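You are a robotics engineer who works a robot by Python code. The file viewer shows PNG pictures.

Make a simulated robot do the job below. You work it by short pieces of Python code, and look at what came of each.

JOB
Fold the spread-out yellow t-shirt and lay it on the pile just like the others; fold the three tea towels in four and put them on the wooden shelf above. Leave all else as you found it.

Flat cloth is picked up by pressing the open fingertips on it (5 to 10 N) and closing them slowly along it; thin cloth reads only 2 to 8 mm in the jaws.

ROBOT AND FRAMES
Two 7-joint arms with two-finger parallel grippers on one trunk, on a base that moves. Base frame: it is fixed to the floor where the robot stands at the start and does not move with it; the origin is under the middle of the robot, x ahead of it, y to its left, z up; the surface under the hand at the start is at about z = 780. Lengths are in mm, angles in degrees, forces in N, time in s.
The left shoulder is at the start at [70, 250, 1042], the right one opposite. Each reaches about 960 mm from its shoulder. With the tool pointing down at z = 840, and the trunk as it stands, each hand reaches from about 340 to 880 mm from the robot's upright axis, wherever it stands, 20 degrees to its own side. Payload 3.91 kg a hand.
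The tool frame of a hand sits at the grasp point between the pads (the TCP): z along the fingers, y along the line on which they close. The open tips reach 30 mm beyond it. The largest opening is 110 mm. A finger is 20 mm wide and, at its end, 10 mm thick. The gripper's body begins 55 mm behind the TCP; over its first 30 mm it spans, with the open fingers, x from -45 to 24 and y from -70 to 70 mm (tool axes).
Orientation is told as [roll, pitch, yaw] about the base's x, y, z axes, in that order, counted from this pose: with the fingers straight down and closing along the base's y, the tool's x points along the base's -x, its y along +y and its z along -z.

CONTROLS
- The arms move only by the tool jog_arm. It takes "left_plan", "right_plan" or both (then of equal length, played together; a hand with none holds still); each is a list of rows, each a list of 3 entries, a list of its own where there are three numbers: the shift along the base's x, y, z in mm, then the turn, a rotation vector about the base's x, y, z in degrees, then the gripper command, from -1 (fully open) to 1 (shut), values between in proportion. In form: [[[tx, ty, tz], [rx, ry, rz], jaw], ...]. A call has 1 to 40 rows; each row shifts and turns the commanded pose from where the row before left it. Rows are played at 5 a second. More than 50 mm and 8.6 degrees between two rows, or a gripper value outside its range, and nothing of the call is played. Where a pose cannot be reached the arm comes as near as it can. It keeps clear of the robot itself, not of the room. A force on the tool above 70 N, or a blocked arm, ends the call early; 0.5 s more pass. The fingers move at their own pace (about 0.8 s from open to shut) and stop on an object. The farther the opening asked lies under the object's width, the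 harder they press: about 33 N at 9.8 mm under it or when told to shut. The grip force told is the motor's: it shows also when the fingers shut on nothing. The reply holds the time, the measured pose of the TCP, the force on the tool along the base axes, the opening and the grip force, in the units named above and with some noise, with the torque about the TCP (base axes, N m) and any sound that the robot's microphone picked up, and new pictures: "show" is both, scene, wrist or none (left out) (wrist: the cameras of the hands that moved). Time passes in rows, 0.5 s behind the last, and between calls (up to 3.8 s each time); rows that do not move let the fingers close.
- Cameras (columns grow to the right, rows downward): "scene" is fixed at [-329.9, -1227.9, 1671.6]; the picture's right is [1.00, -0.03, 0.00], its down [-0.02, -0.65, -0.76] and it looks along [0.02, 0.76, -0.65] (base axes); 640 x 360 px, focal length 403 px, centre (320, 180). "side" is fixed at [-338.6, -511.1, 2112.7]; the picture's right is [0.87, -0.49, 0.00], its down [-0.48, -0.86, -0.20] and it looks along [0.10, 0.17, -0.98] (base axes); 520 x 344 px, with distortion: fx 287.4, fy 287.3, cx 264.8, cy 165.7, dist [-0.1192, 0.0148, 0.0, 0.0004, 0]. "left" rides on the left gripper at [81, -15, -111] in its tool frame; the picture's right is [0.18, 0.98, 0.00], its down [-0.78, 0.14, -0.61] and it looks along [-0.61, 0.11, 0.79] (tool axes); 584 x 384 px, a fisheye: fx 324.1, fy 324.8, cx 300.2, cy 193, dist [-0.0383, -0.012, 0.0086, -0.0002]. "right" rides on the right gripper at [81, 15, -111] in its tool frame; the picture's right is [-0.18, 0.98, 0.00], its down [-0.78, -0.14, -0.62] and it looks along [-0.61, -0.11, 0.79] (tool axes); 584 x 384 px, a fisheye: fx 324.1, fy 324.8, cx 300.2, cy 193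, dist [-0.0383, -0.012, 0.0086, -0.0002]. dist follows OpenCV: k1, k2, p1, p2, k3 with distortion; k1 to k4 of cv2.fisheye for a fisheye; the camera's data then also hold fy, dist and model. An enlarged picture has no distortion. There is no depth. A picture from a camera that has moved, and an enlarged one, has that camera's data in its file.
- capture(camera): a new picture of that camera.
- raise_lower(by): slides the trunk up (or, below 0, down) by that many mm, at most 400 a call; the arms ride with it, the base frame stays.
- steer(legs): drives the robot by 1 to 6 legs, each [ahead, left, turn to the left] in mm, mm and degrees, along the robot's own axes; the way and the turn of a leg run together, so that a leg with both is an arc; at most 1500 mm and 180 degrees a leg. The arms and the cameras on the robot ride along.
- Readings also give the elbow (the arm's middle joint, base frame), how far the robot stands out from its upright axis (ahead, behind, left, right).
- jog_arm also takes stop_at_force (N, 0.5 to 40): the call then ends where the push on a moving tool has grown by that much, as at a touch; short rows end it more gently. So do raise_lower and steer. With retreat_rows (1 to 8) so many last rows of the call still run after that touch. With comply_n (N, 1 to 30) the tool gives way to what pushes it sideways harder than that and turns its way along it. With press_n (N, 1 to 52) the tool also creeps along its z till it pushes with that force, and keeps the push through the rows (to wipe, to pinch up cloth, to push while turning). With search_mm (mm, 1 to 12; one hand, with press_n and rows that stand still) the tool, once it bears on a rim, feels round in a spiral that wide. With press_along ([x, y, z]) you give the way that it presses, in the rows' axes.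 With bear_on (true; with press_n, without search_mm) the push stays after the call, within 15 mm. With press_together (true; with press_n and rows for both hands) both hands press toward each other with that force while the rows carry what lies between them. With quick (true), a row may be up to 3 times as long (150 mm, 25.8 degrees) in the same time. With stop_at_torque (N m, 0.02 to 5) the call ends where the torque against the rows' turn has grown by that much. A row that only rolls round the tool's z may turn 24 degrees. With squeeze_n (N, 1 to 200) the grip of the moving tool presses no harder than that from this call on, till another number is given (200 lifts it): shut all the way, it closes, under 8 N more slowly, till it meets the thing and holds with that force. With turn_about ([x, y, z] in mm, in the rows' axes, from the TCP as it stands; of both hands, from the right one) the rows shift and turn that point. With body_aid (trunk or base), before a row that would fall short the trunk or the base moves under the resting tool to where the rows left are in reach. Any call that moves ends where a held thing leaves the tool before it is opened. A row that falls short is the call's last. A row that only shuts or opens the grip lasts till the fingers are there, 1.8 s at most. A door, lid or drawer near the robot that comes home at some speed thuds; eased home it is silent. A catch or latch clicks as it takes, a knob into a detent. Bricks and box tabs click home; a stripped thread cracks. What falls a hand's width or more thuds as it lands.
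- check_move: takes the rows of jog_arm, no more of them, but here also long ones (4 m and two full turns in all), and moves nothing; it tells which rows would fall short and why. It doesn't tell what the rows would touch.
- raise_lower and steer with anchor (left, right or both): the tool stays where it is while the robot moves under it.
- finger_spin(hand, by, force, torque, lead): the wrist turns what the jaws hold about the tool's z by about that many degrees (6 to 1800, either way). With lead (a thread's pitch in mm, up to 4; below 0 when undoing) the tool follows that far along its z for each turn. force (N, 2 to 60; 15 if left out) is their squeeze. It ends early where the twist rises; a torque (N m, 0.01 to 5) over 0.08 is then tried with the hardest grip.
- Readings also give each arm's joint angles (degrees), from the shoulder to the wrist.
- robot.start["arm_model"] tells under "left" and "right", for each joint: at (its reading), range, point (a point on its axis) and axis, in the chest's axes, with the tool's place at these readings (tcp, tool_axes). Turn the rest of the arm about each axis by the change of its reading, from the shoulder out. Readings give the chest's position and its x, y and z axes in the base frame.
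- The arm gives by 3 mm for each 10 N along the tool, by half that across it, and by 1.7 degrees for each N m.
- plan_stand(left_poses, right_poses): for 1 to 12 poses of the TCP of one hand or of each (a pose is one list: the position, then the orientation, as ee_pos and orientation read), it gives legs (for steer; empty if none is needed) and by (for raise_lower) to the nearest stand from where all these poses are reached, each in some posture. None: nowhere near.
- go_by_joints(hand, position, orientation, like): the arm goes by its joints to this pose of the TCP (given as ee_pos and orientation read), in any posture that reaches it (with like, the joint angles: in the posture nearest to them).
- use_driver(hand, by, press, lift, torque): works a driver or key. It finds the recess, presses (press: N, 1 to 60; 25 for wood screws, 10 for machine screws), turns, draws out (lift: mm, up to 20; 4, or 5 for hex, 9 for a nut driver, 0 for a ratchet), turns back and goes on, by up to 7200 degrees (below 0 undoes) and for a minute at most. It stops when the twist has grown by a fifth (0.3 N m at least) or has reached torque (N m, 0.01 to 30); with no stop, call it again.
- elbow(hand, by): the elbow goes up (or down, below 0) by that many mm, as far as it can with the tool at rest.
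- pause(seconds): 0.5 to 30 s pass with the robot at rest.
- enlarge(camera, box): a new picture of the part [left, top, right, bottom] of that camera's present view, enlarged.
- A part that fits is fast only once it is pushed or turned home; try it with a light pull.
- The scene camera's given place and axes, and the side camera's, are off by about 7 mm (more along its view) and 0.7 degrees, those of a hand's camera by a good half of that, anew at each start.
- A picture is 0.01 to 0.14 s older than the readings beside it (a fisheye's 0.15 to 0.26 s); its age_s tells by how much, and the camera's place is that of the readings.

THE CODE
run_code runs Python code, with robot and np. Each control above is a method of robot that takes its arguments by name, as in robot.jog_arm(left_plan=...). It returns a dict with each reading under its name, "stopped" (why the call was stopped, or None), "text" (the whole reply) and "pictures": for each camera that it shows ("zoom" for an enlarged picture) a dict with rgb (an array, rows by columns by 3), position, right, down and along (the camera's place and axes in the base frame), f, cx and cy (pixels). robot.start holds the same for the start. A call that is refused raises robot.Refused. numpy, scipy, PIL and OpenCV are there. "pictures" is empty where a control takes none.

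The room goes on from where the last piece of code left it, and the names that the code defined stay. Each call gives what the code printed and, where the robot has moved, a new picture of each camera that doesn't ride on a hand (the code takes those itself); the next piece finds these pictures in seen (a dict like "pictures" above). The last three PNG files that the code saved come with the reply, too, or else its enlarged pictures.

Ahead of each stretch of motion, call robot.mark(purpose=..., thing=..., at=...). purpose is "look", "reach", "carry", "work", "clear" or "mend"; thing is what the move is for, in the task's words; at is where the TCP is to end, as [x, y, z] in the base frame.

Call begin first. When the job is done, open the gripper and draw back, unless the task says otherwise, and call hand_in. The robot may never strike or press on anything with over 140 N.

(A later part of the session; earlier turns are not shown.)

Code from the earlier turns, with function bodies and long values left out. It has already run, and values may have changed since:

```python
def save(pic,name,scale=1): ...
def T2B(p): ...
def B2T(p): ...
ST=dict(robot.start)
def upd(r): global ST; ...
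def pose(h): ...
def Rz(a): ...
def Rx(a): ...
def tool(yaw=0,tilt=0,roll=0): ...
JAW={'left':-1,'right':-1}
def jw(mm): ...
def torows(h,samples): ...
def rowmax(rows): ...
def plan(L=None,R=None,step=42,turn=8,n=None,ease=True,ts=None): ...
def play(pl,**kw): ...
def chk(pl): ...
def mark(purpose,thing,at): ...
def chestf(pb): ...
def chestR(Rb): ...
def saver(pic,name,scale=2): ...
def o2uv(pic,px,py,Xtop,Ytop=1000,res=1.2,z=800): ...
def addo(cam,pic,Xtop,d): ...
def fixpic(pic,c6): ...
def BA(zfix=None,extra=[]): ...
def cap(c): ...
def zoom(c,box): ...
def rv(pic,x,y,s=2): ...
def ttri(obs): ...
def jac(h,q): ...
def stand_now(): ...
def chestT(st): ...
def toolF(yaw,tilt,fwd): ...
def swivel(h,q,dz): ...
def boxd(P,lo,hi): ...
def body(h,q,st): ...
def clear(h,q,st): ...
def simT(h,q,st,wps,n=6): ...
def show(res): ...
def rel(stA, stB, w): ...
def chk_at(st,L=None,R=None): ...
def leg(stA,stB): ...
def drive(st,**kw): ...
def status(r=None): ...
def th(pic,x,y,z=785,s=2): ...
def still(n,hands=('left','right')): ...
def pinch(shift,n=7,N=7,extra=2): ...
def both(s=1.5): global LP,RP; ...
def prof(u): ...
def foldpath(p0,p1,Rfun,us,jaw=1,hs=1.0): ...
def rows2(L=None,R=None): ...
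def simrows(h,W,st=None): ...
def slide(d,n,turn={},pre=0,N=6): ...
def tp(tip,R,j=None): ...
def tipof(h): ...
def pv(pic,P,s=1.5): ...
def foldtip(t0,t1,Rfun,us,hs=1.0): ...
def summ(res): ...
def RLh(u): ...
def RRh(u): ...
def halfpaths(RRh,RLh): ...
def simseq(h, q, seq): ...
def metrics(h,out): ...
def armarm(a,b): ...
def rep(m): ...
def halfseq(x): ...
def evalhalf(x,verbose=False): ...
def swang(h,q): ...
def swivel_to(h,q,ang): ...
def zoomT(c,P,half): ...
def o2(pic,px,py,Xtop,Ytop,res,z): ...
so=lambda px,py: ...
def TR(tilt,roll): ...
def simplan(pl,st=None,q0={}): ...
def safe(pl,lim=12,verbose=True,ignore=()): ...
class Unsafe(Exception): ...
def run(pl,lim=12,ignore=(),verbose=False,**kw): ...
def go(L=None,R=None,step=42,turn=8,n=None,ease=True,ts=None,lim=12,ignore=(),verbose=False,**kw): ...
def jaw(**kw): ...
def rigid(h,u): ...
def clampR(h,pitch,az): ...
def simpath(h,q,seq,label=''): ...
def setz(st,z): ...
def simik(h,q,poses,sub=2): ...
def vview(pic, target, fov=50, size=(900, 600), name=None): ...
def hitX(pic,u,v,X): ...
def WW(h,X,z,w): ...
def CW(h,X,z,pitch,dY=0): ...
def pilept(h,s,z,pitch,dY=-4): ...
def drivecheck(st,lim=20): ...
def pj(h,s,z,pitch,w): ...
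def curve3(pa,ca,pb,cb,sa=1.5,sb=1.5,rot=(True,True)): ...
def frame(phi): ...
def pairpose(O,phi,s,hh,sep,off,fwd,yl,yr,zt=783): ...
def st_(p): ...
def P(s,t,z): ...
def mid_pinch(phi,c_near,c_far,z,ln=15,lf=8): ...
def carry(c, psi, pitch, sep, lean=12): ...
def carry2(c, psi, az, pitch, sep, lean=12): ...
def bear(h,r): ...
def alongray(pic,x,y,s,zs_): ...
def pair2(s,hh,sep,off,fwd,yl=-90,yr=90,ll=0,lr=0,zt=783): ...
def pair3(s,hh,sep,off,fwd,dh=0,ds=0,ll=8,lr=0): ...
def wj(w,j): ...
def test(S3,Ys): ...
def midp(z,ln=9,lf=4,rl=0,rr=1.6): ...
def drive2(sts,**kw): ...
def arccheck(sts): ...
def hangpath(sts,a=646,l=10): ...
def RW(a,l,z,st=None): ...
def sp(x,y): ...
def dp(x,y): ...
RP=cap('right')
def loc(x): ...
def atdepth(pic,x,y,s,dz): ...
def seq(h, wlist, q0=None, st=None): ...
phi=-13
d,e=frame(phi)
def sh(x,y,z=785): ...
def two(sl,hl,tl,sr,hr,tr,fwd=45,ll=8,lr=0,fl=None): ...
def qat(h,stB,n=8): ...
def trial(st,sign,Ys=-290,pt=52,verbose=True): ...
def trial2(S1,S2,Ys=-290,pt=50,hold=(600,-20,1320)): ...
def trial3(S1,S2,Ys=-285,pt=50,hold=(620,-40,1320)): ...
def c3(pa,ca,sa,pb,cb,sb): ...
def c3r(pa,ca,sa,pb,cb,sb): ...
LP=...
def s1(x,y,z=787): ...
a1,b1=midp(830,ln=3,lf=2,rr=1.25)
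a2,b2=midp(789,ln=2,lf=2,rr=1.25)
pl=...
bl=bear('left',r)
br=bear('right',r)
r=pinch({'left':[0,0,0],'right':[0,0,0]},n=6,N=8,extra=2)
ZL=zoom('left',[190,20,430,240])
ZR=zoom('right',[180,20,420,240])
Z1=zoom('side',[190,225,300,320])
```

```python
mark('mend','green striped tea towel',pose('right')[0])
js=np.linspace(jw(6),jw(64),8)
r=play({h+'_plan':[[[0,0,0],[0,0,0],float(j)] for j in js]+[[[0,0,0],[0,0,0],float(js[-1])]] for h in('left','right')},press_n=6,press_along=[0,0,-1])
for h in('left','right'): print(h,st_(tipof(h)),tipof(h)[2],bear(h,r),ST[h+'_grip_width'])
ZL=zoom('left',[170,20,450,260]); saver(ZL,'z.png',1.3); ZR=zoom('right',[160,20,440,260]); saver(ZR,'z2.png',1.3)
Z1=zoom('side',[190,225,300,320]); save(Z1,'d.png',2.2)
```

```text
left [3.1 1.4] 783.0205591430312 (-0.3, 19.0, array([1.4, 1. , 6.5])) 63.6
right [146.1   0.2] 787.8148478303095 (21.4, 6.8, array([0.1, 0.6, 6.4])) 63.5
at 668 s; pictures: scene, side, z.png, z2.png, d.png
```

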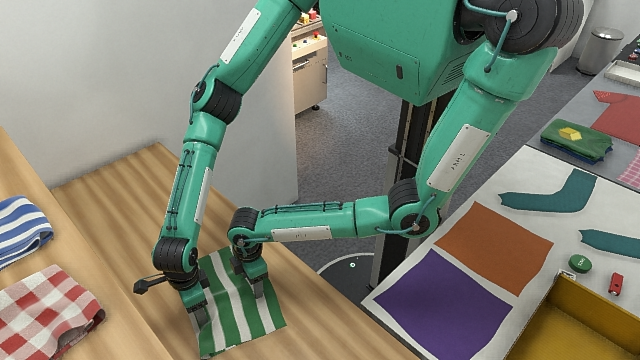

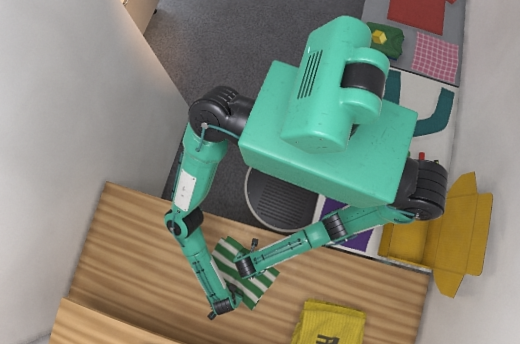

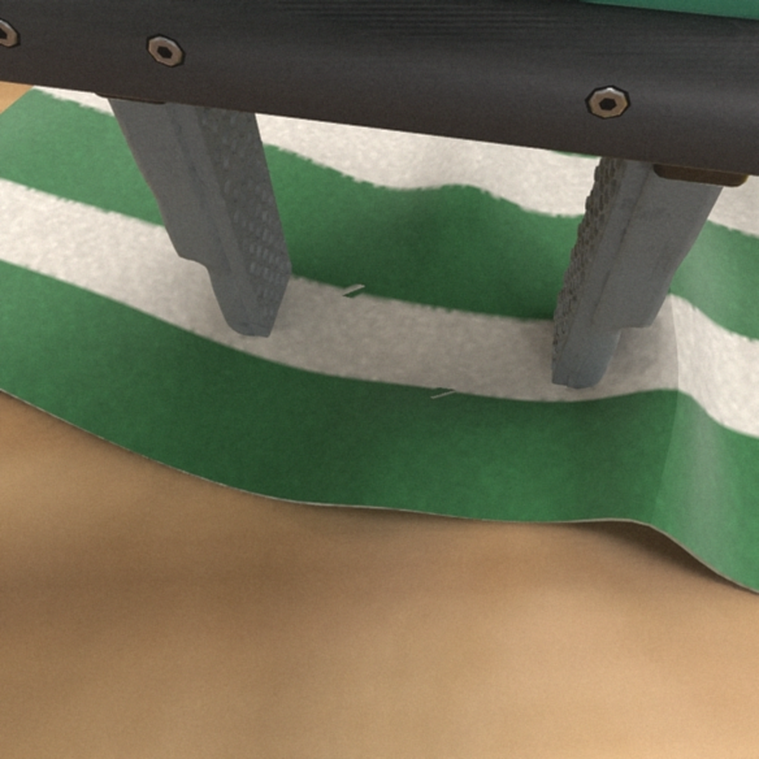

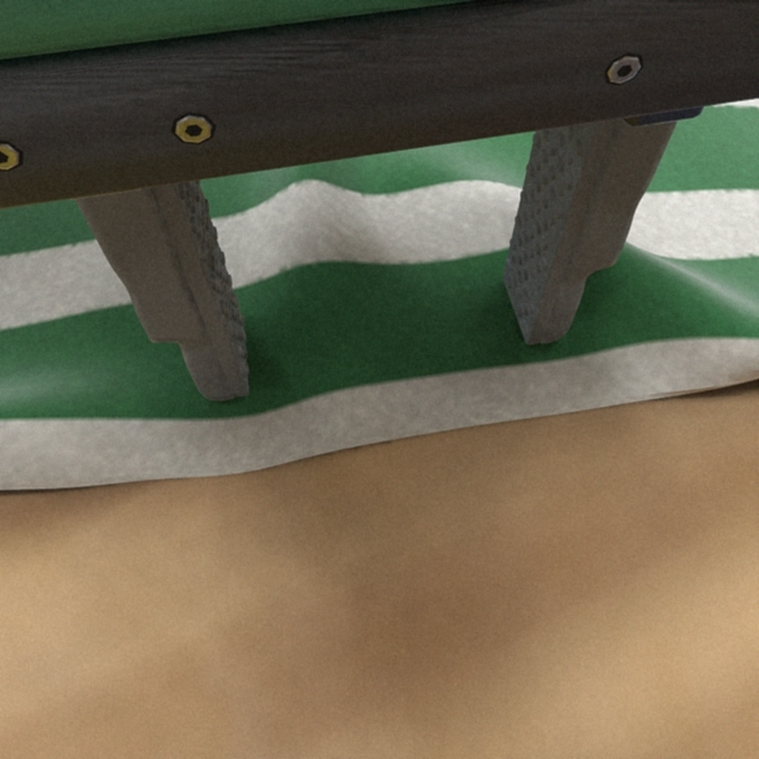

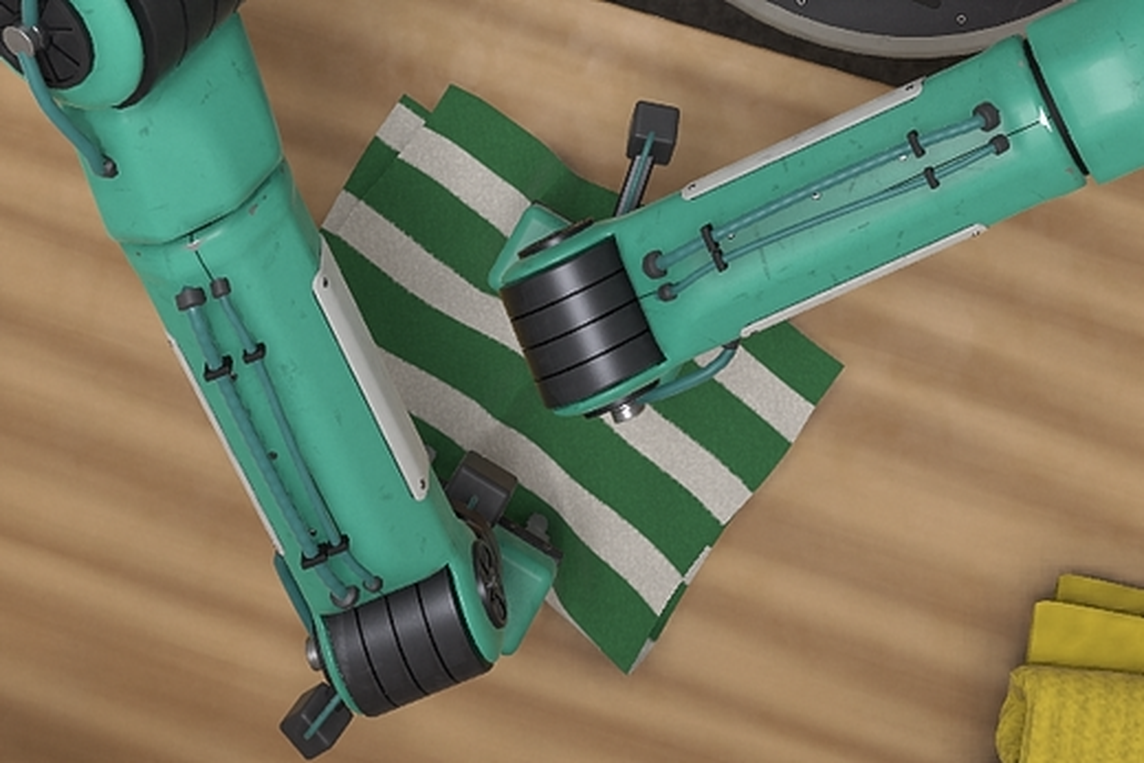

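```python
both()
for nm,q in [('B',(450,84)),('D',(403,94)),('v0',(843,367)),('foldL',(630,673)),('w2b R',(324,228)),('w3a L',(684,583))]: print('side',nm,s1(*q))
Z2=zoom('scene',[160,225,300,360]); save(Z2,'s.png',2.0)
```

```text
side B [ -39.1 -136.6]
side D [ -20.4 -158.2]
side v0 [-12.6 145.5]
side foldL [191.7 118.6]
side w2b R [  68.5 -159.7]
side w3a L [135.1 122.1]
at 668 s; pictures: l.png, r.png, s.png
```

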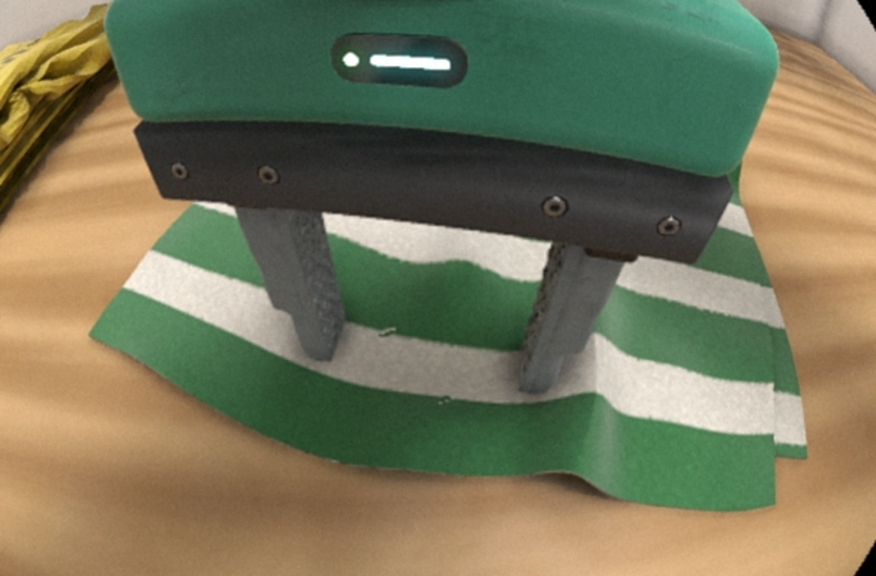

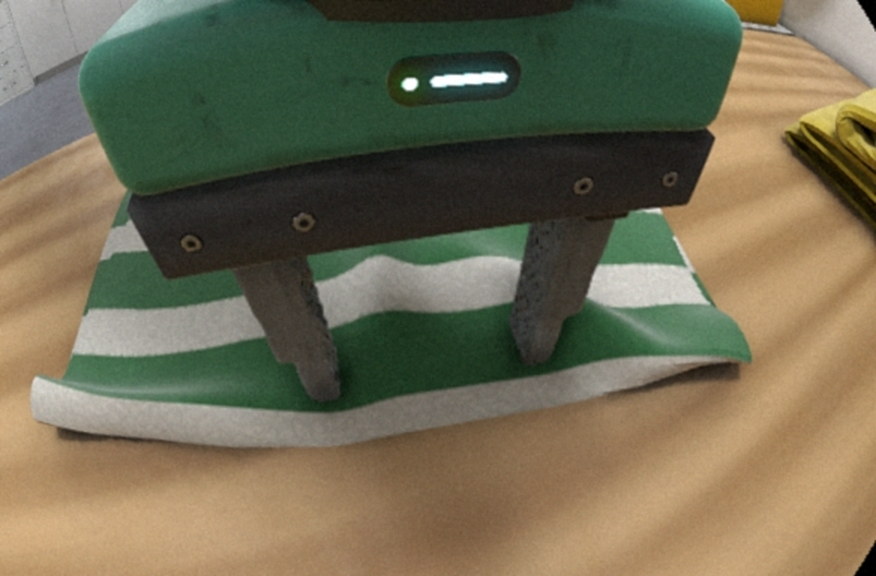

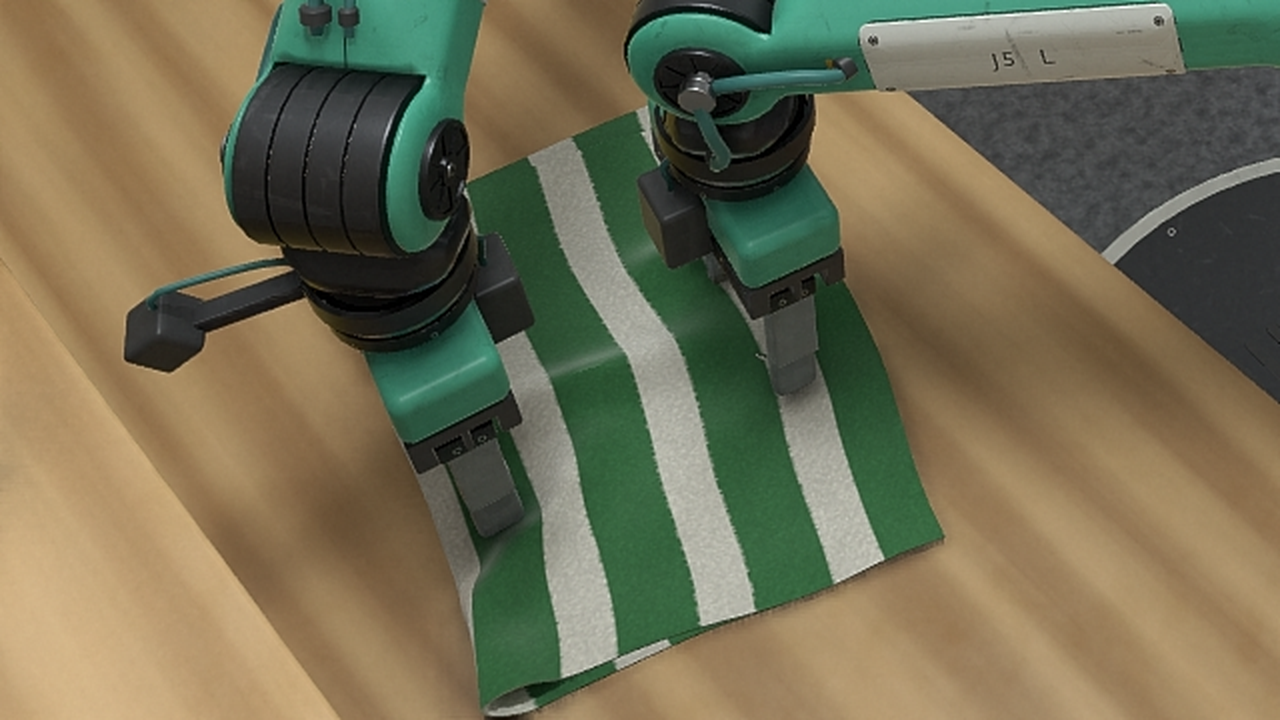

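```python
for nm,q in [('B',(775,503)),('D',(806,458)),('v0',(89,335)),('w1a R',(774,435)),('w1b R',(773,384)),('w1a L',(123,287)),('w1a mid',(440,398)),('w1b mid',(450,343)),('low w7 R',(806,444))]: print('L',nm,np.round(st_(th(LP,*q,784,1.5)),1))
for nm,q,z in [('foldR bottom',(57,430),786),('foldR out',(31,412),795),('foldL bottom',(741,375),786),('foldL out',(751,361),795),('w3b R',(72,354),790),('w3a R',(87,309),789),('w3b L',(711,303),790),('w3a L',(691,267),789),('fold mid',(440,429),789),('w3b mid',(450,313),790)]: print('R',nm,np.round(st_(th(RP,*q,z,1.5)),1))
```

```text
L B [ -43.4 -125.7]
L D [ -26.6 -144.8]
L v0 [-20.6 139.6]
L w1a R [ -17.  -128.8]
L w1b R [   5.1 -133. ]
L w1a L [  6.2 136.2]
L w1a mid [-14.3  -4.8]
L w1b mid [ 6.7 -4.7]
L low w7 R [ -20.7 -146. ]
R foldR bottom [ 161.3 -148.6]
R foldR out [ 157.8 -157.8]
R foldL bottom [180.1 120.3]
R foldL out [179.2 120.3]
R w3b R [ 128.2 -145.1]
R w3a R [ 103.9 -144.2]
R w3b L [146.6 120.7]
R w3a L [125.7 122.4]
R fold mid [173.7  -0.3]
R w3b mid [131.1  11.5]
at 668 s; pictures: none, as the robot has not moved
```

```python
ph2=phi-4.8
RLp=Rz(ph2)@Rx(0.9)@tool(0,4); RRp=Rz(ph2)@Rx(1.25)@tool(180,3)
Lw=[tp(P(4,1,796),RLp),tp(P(16,-3,797),RLp),tp(P(17,-3,786),RLp)]
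Rw=[tp(P(146,-1,804),RRp),tp(P(147,-13,805),RRp),tp(P(147,-14,790),RRp)]
r=go(L=Lw,R=Rw,n=6,ts=[0.33,0.66,1.0],ease=False,verbose=True)
r=play(still(4),press_n=9.5,press_along=[0,0,-1])
for h in('left','right'): print(h,st_(tipof(h)),tipof(h)[2],bear(h,r),ST[h+'_grip_width'])
ZL=zoom('left',[170,20,450,260]); saver(ZL,'z.png',1.3); ZR=zoom('right',[160,20,440,260]); saver(ZR,'z2.png',1.3)
Z1=zoom('side',[190,225,300,320]); save(Z1,'d.png',2.2)
```

```text
left {'err': np.float64(0.2), 'cl': {'chest': 8}, 'jm': [80, 16, 100, 61, 160, 36, 137]} qend [16, -7, -46, 63, 4, -76, 33]
right {'err': np.float64(0.3), 'cl': {}, 'jm': [110, 34, 69, 47, 108, 49, 45]} qend [44, 11, -77, 49, 56, -64, -127]
arm-arm 25
left [16.  -3.7] 783.2711127447927 (-27.3, 14.9, array([-0.3,  1.7,  9.7])) 64.1
right [146.5 -14.9] 787.9552649704368 (31.8, 7.7, array([-0.7, -0.4,  9.7])) 63.8
at 670 s; pictures: scene, side, z.png, z2.png, d.png
```

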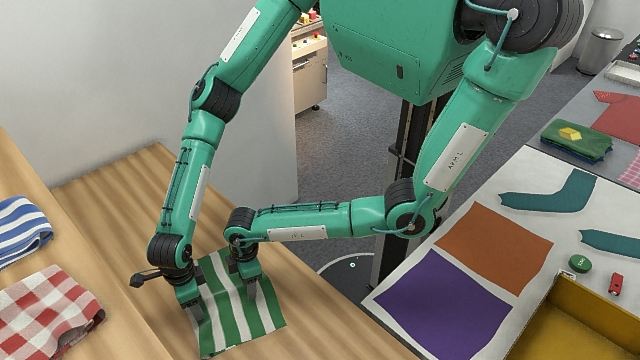

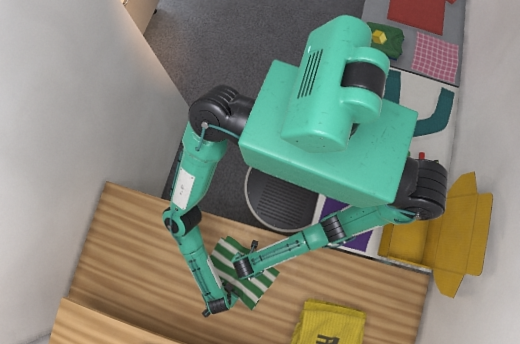

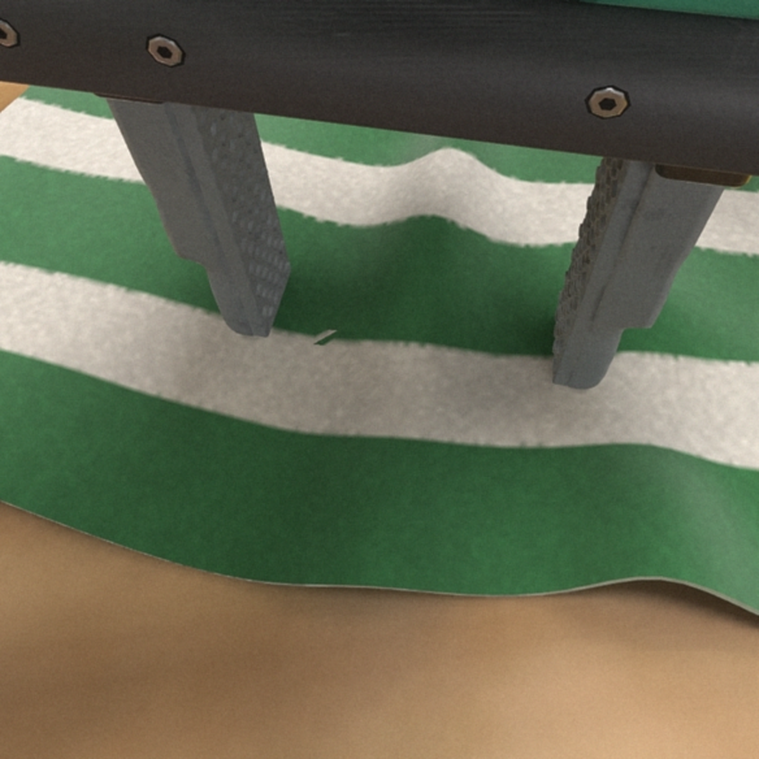

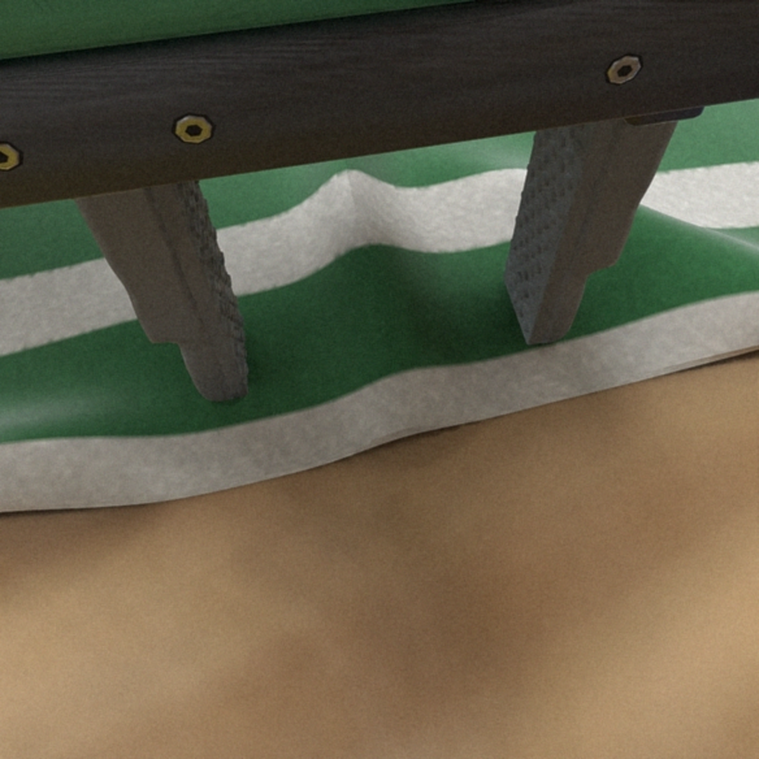

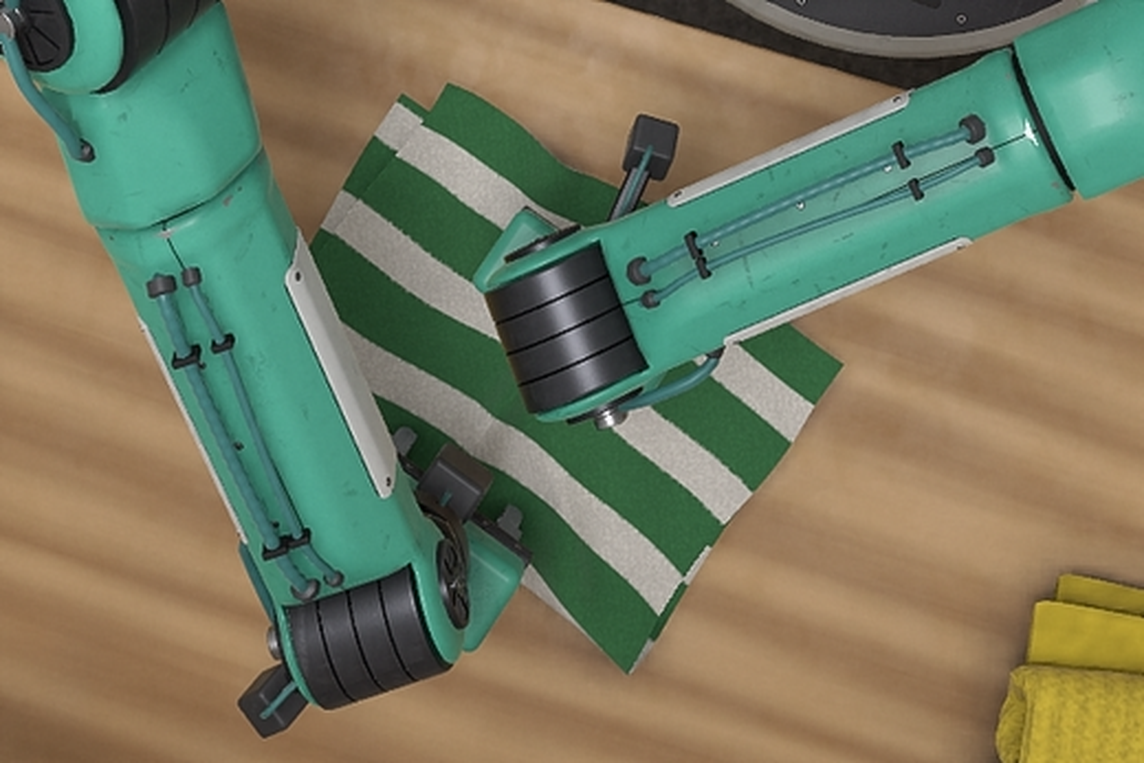

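```python
d2,e2=frame(ph2)
def level(al,ar,N=9.5):
    pl={'left_plan':[[[0,0,0],T2B(al*d2).tolist(),JAW['left']]]+[[[0,0,0],[0,0,0],JAW['left']]]*2,'right_plan':[[[0,0,0],T2B(ar*d2).tolist(),JAW['right']]]+[[[0,0,0],[0,0,0],JAW['right']]]*2}
    r=play(pl,press_n=N,press_along=[0,0,-1]); return bear('left',r),bear('right',r)
bl,br=level(-0.55,-0.65); print(bl,br)
if abs(bl[0])<13 and abs(br[0])<13:
    r=pinch({'left':[0,0,0],'right':[0,0,0]},n=13,N=9.5,extra=3)
    for h in('left','right'): print(h,st_(tipof(h)),tipof(h)[2],ST[h+'_grip_width'],ST[h+'_grasp_force'])
ZL=zoom('left',[170,20,450,260]); saver(ZL,'z.png',1.3); ZR=zoom('right',[160,20,440,260]); saver(ZR,'z2.png',1.3)
Z1=zoom('side',[190,225,300,320]); save(Z1,'d.png',2.2)
```

```text
(-19.8, 15.3, array([-0.6,  1.8,  8.4])) (24.7, 1.4, array([-0.9, -0.4,  9.7]))
at 671 s; pictures: scene, side, z.png, z2.png, d.png
```

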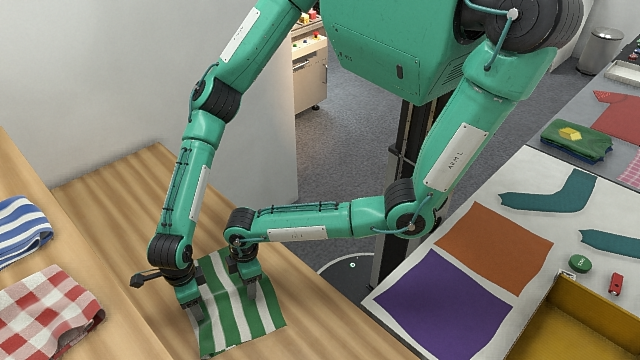

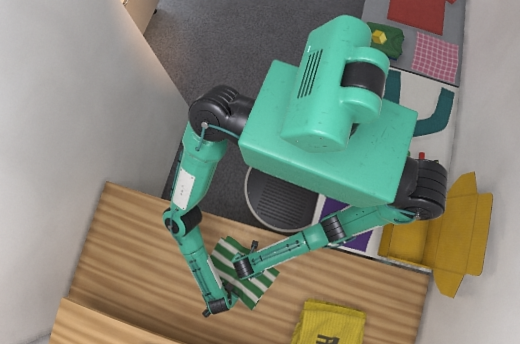

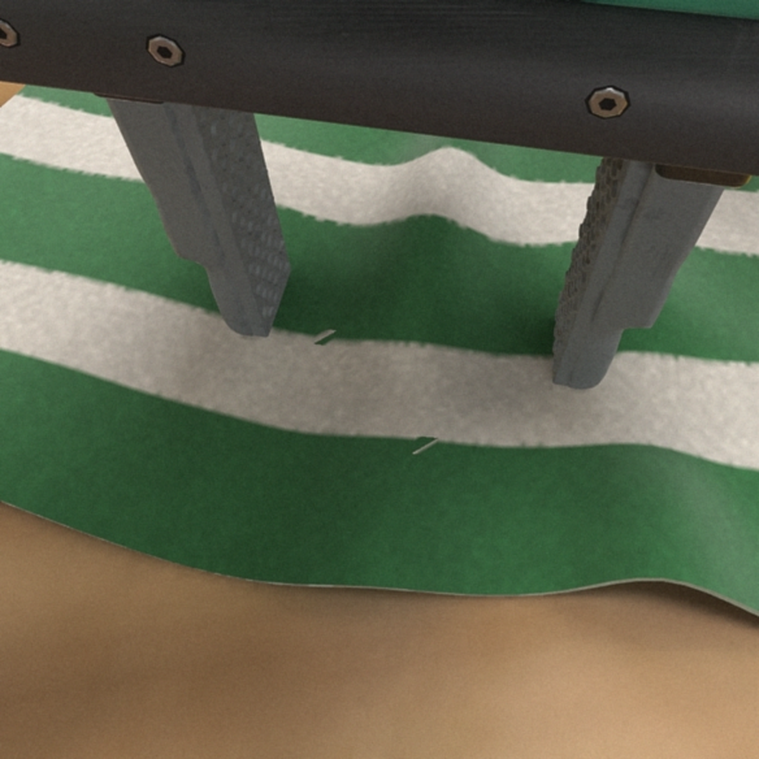

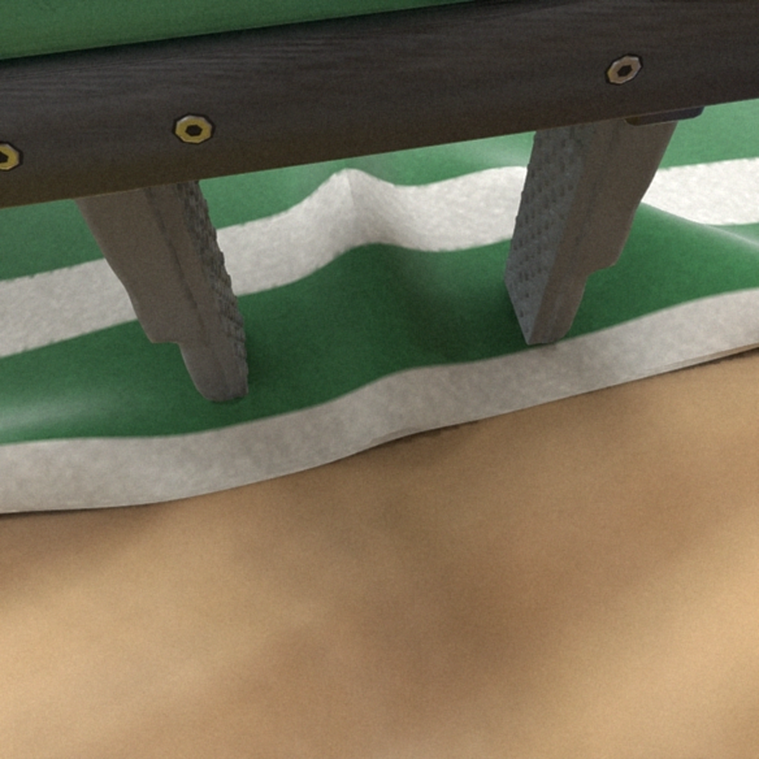

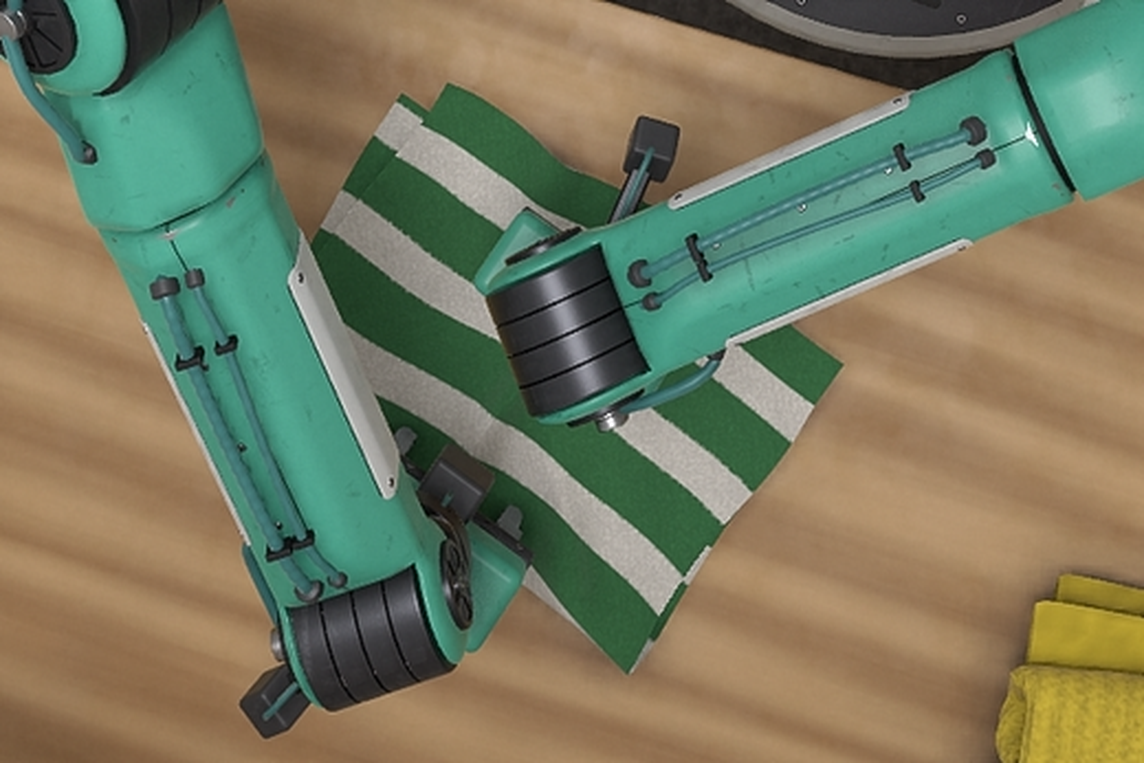

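```python
bl,br=level(-0.6,-0.7); print(bl,br)
if abs(bl[0])<14 and abs(br[0])<14:
    r=pinch({'left':[0,0,0],'right':[0,0,0]},n=13,N=9.5,extra=3)
    for h in('left','right'): print(h,st_(tipof(h)),tipof(h)[2],ST[h+'_grip_width'],ST[h+'_grasp_force'])
    ZL=zoom('left',[170,20,450,260]); saver(ZL,'z.png',1.3); ZR=zoom('right',[160,20,440,260]); saver(ZR,'z2.png',1.3)
    Z1=zoom('side',[190,225,300,320]); save(Z1,'d.png',2.2)
```

```text
(-0.4, 18.1, array([-1. ,  1. ,  8.3])) (-3.0, 6.5, array([-0.4,  0.4,  9.9]))
left [17.1 -4.3] 783.2806112531591 6.9 4.9
right [147. -15.] 787.7484194287586 12.0 27.7
at 682 s; pictures: scene, side, z.png, z2.png, d.png
```

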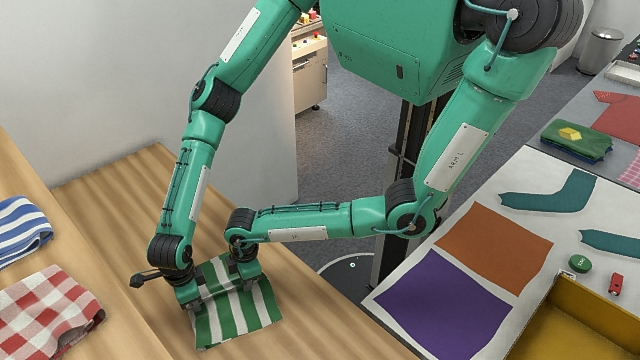

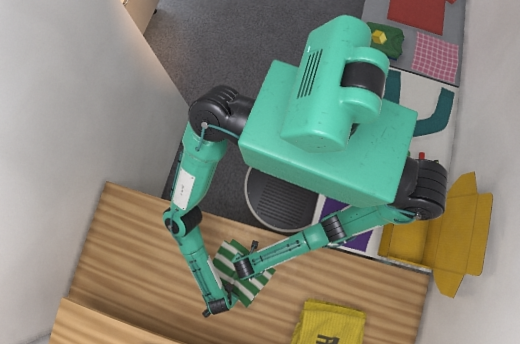

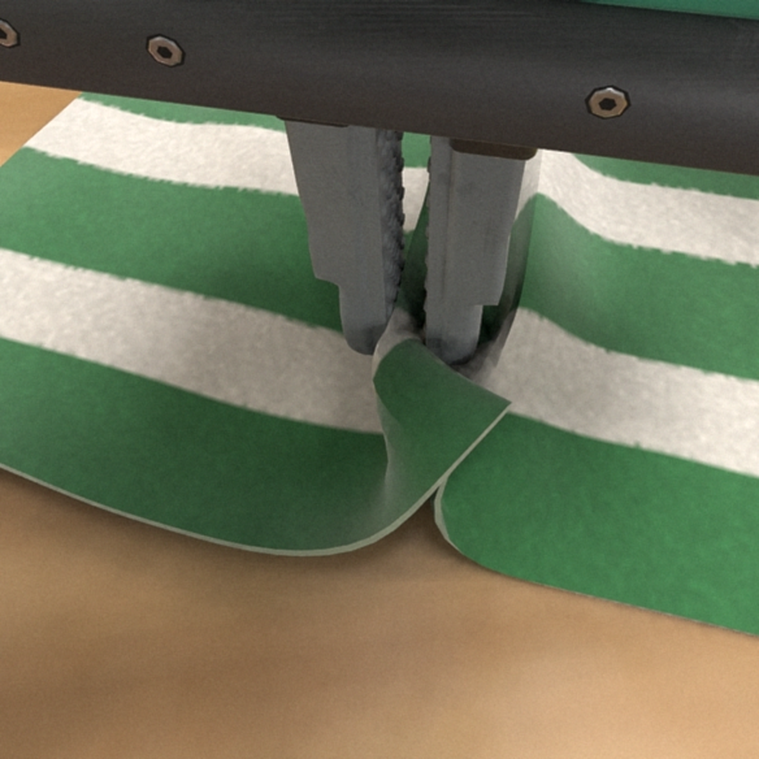

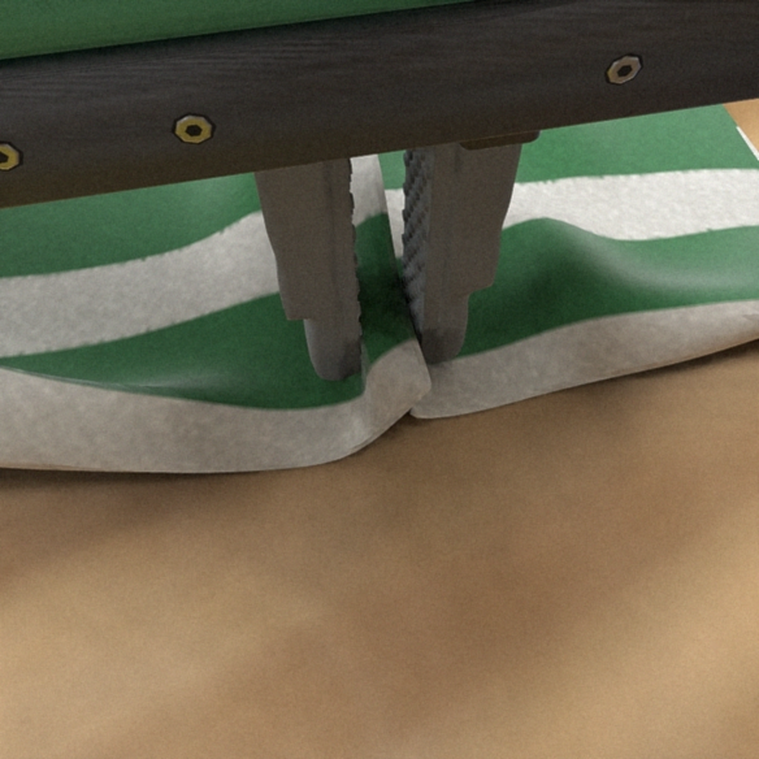

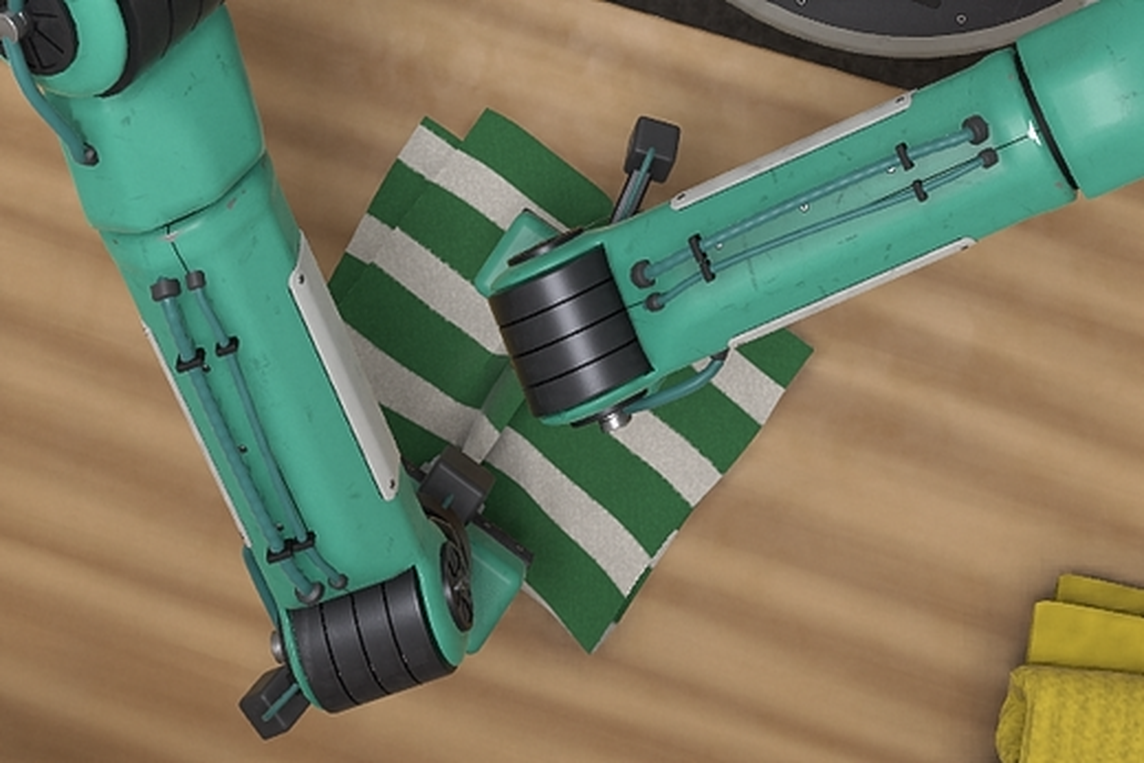

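```python
r=upd(robot.pause(seconds=0.5))
for h in('left','right'): print(h,st_(tipof(h)),tipof(h)[2],ST[h+'_grip_width'],ST[h+'_grasp_force'],B2T(ST[h+'_force']))
ZL=zoom('left',[230,60,390,220]); saver(ZL,'z.png',1.3); ZR=zoom('right',[220,60,380,220]); saver(ZR,'z2.png',1.3)
Z1=zoom('side',[190,225,300,320]); save(Z1,'d.png',2.2)
```

```text
left [17.2 -4.3] 783.2806112531591 6.9 4.4 [-0.1 -0.5  9.9]
right [147. -15.] 787.7484194287586 12.0 28.1 [ 0.4 -0.3  9.5]
at 683 s; pictures: scene, side, z.png, z2.png, d.png
```

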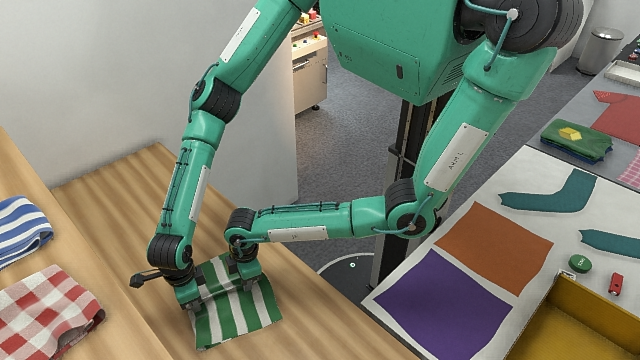

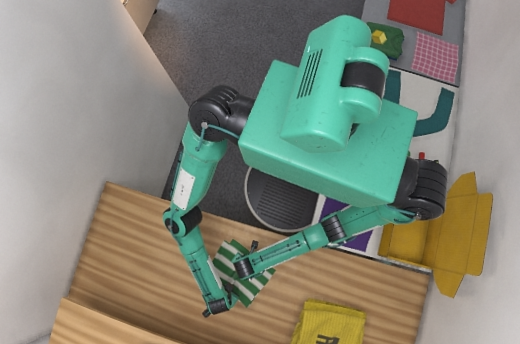

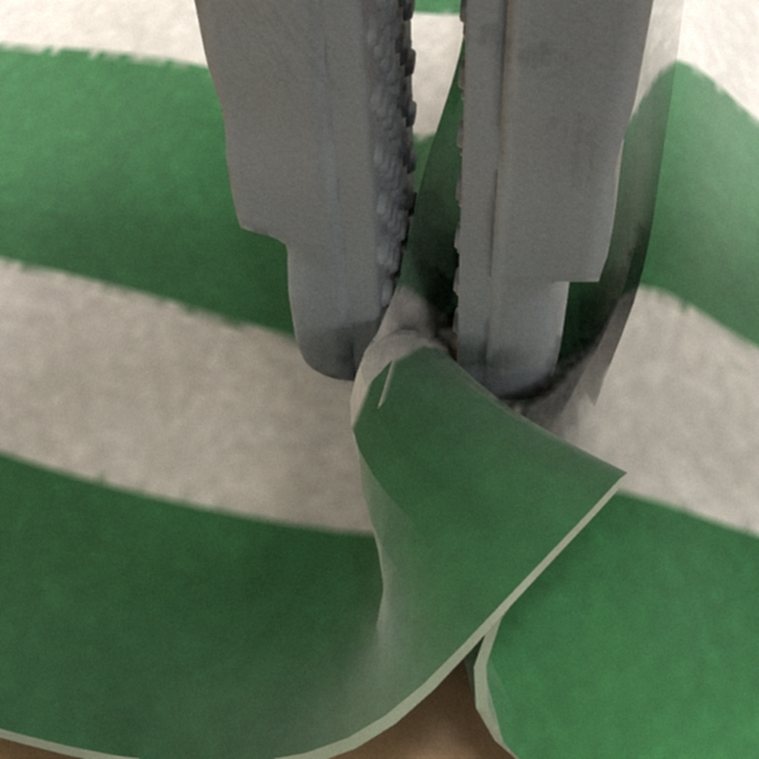

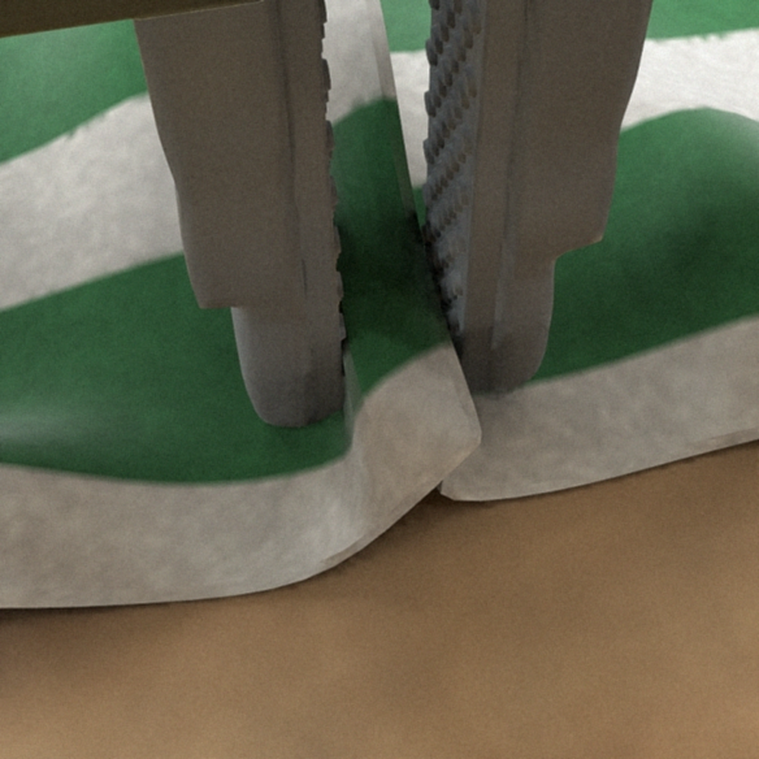

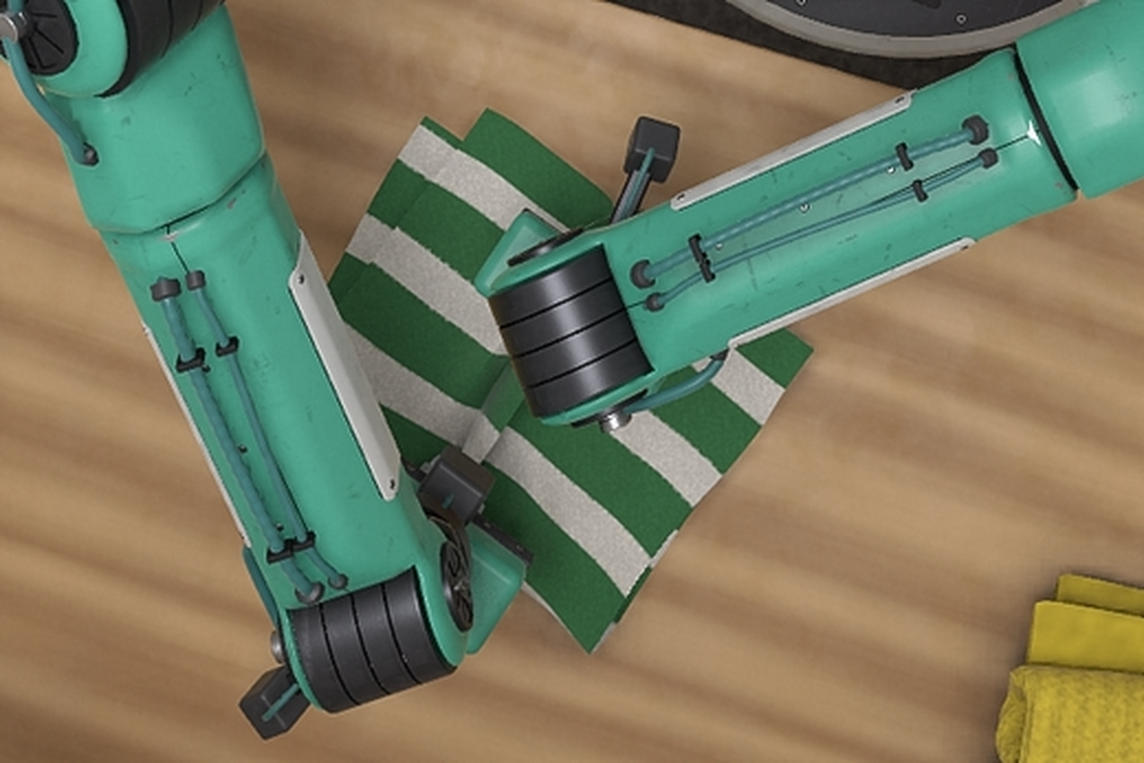

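```python
mark('carry','green striped tea towel',pose('right')[0]+[0,0,170])
r=play({h+'_plan':[[[0,0,3.0],[0,0,0],1.0],[[0,0,0],[0,0,0],1.0]] for h in('left','right')})
for h in('left','right'): print(h,st_(tipof(h)),tipof(h)[2],ST[h+'_grip_width'],ST[h+'_grasp_force'],B2T(ST[h+'_force']))
print(r['text'][:1500])
ZL=zoom('left',[230,60,390,220]); saver(ZL,'z.png',1.3); ZR=zoom('right',[220,60,380,220]); saver(ZR,'z2.png',1.3)
```

```text
left [18.1 -3.6] 783.6844915582293 3.0 33.0 [ 2.6 -1.5  2.7]
right [146.  -16.2] 788.4592437495893 4.1 8.9 [-1.3 -0.   5.7]
time_s: 683.8
left_ee_pos: [-502.0, -621.3, 813.6]
left_orientation: [-0.1, -4.3, -153.8]
left_force: [-2.9, -0.7, 2.7]
left_ft_torque: [-0.08, 0.01, 0.05]
left_grip_width: 3.0
left_grasp_force: 33.0
left_joint angles: [15.6, -7.1, -45.6, 63.1, 4.0, -75.3, 32.1]
left_elbow: [-128.0, -646.0, 1094.1]
right_ee_pos: [-621.9, -678.1, 818.4]
right_orientation: [-0.1, -3.6, 26.0]
right_force: [0.9, 0.9, 5.7]
right_ft_torque: [-0.02, -0.09, 0.01]
right_grip_width: 4.1
right_grasp_force: 8.9
right_joint angles: [43.8, 10.8, -76.7, 48.4, 55.3, -65.1, -126.9]
right_elbow: [-561.1, -363.9, 1188.1]
left joints allow a turn about the tool's z of: [240.0, -10.0]
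right joints allow a turn about the tool's z of: [320.0, -50.0]
trunk travel left (down, up): [-906.0, 34.0]
robot x, y, heading: [-97.9, -385.1, -140.9]
stands out: [700.0, 290.0, 320.0, 390.0]
chest position: [-102.2, -383.7, 1470.6]
chest axes: [[-0.7761, -0.6307, -0.0028], [0.6307, -0.7761, 0.0006], [-0.0025, -0.0013, 1.0]]
stops so far: 2
at 684 s; pictures: scene, side, z.png, z2.png
```

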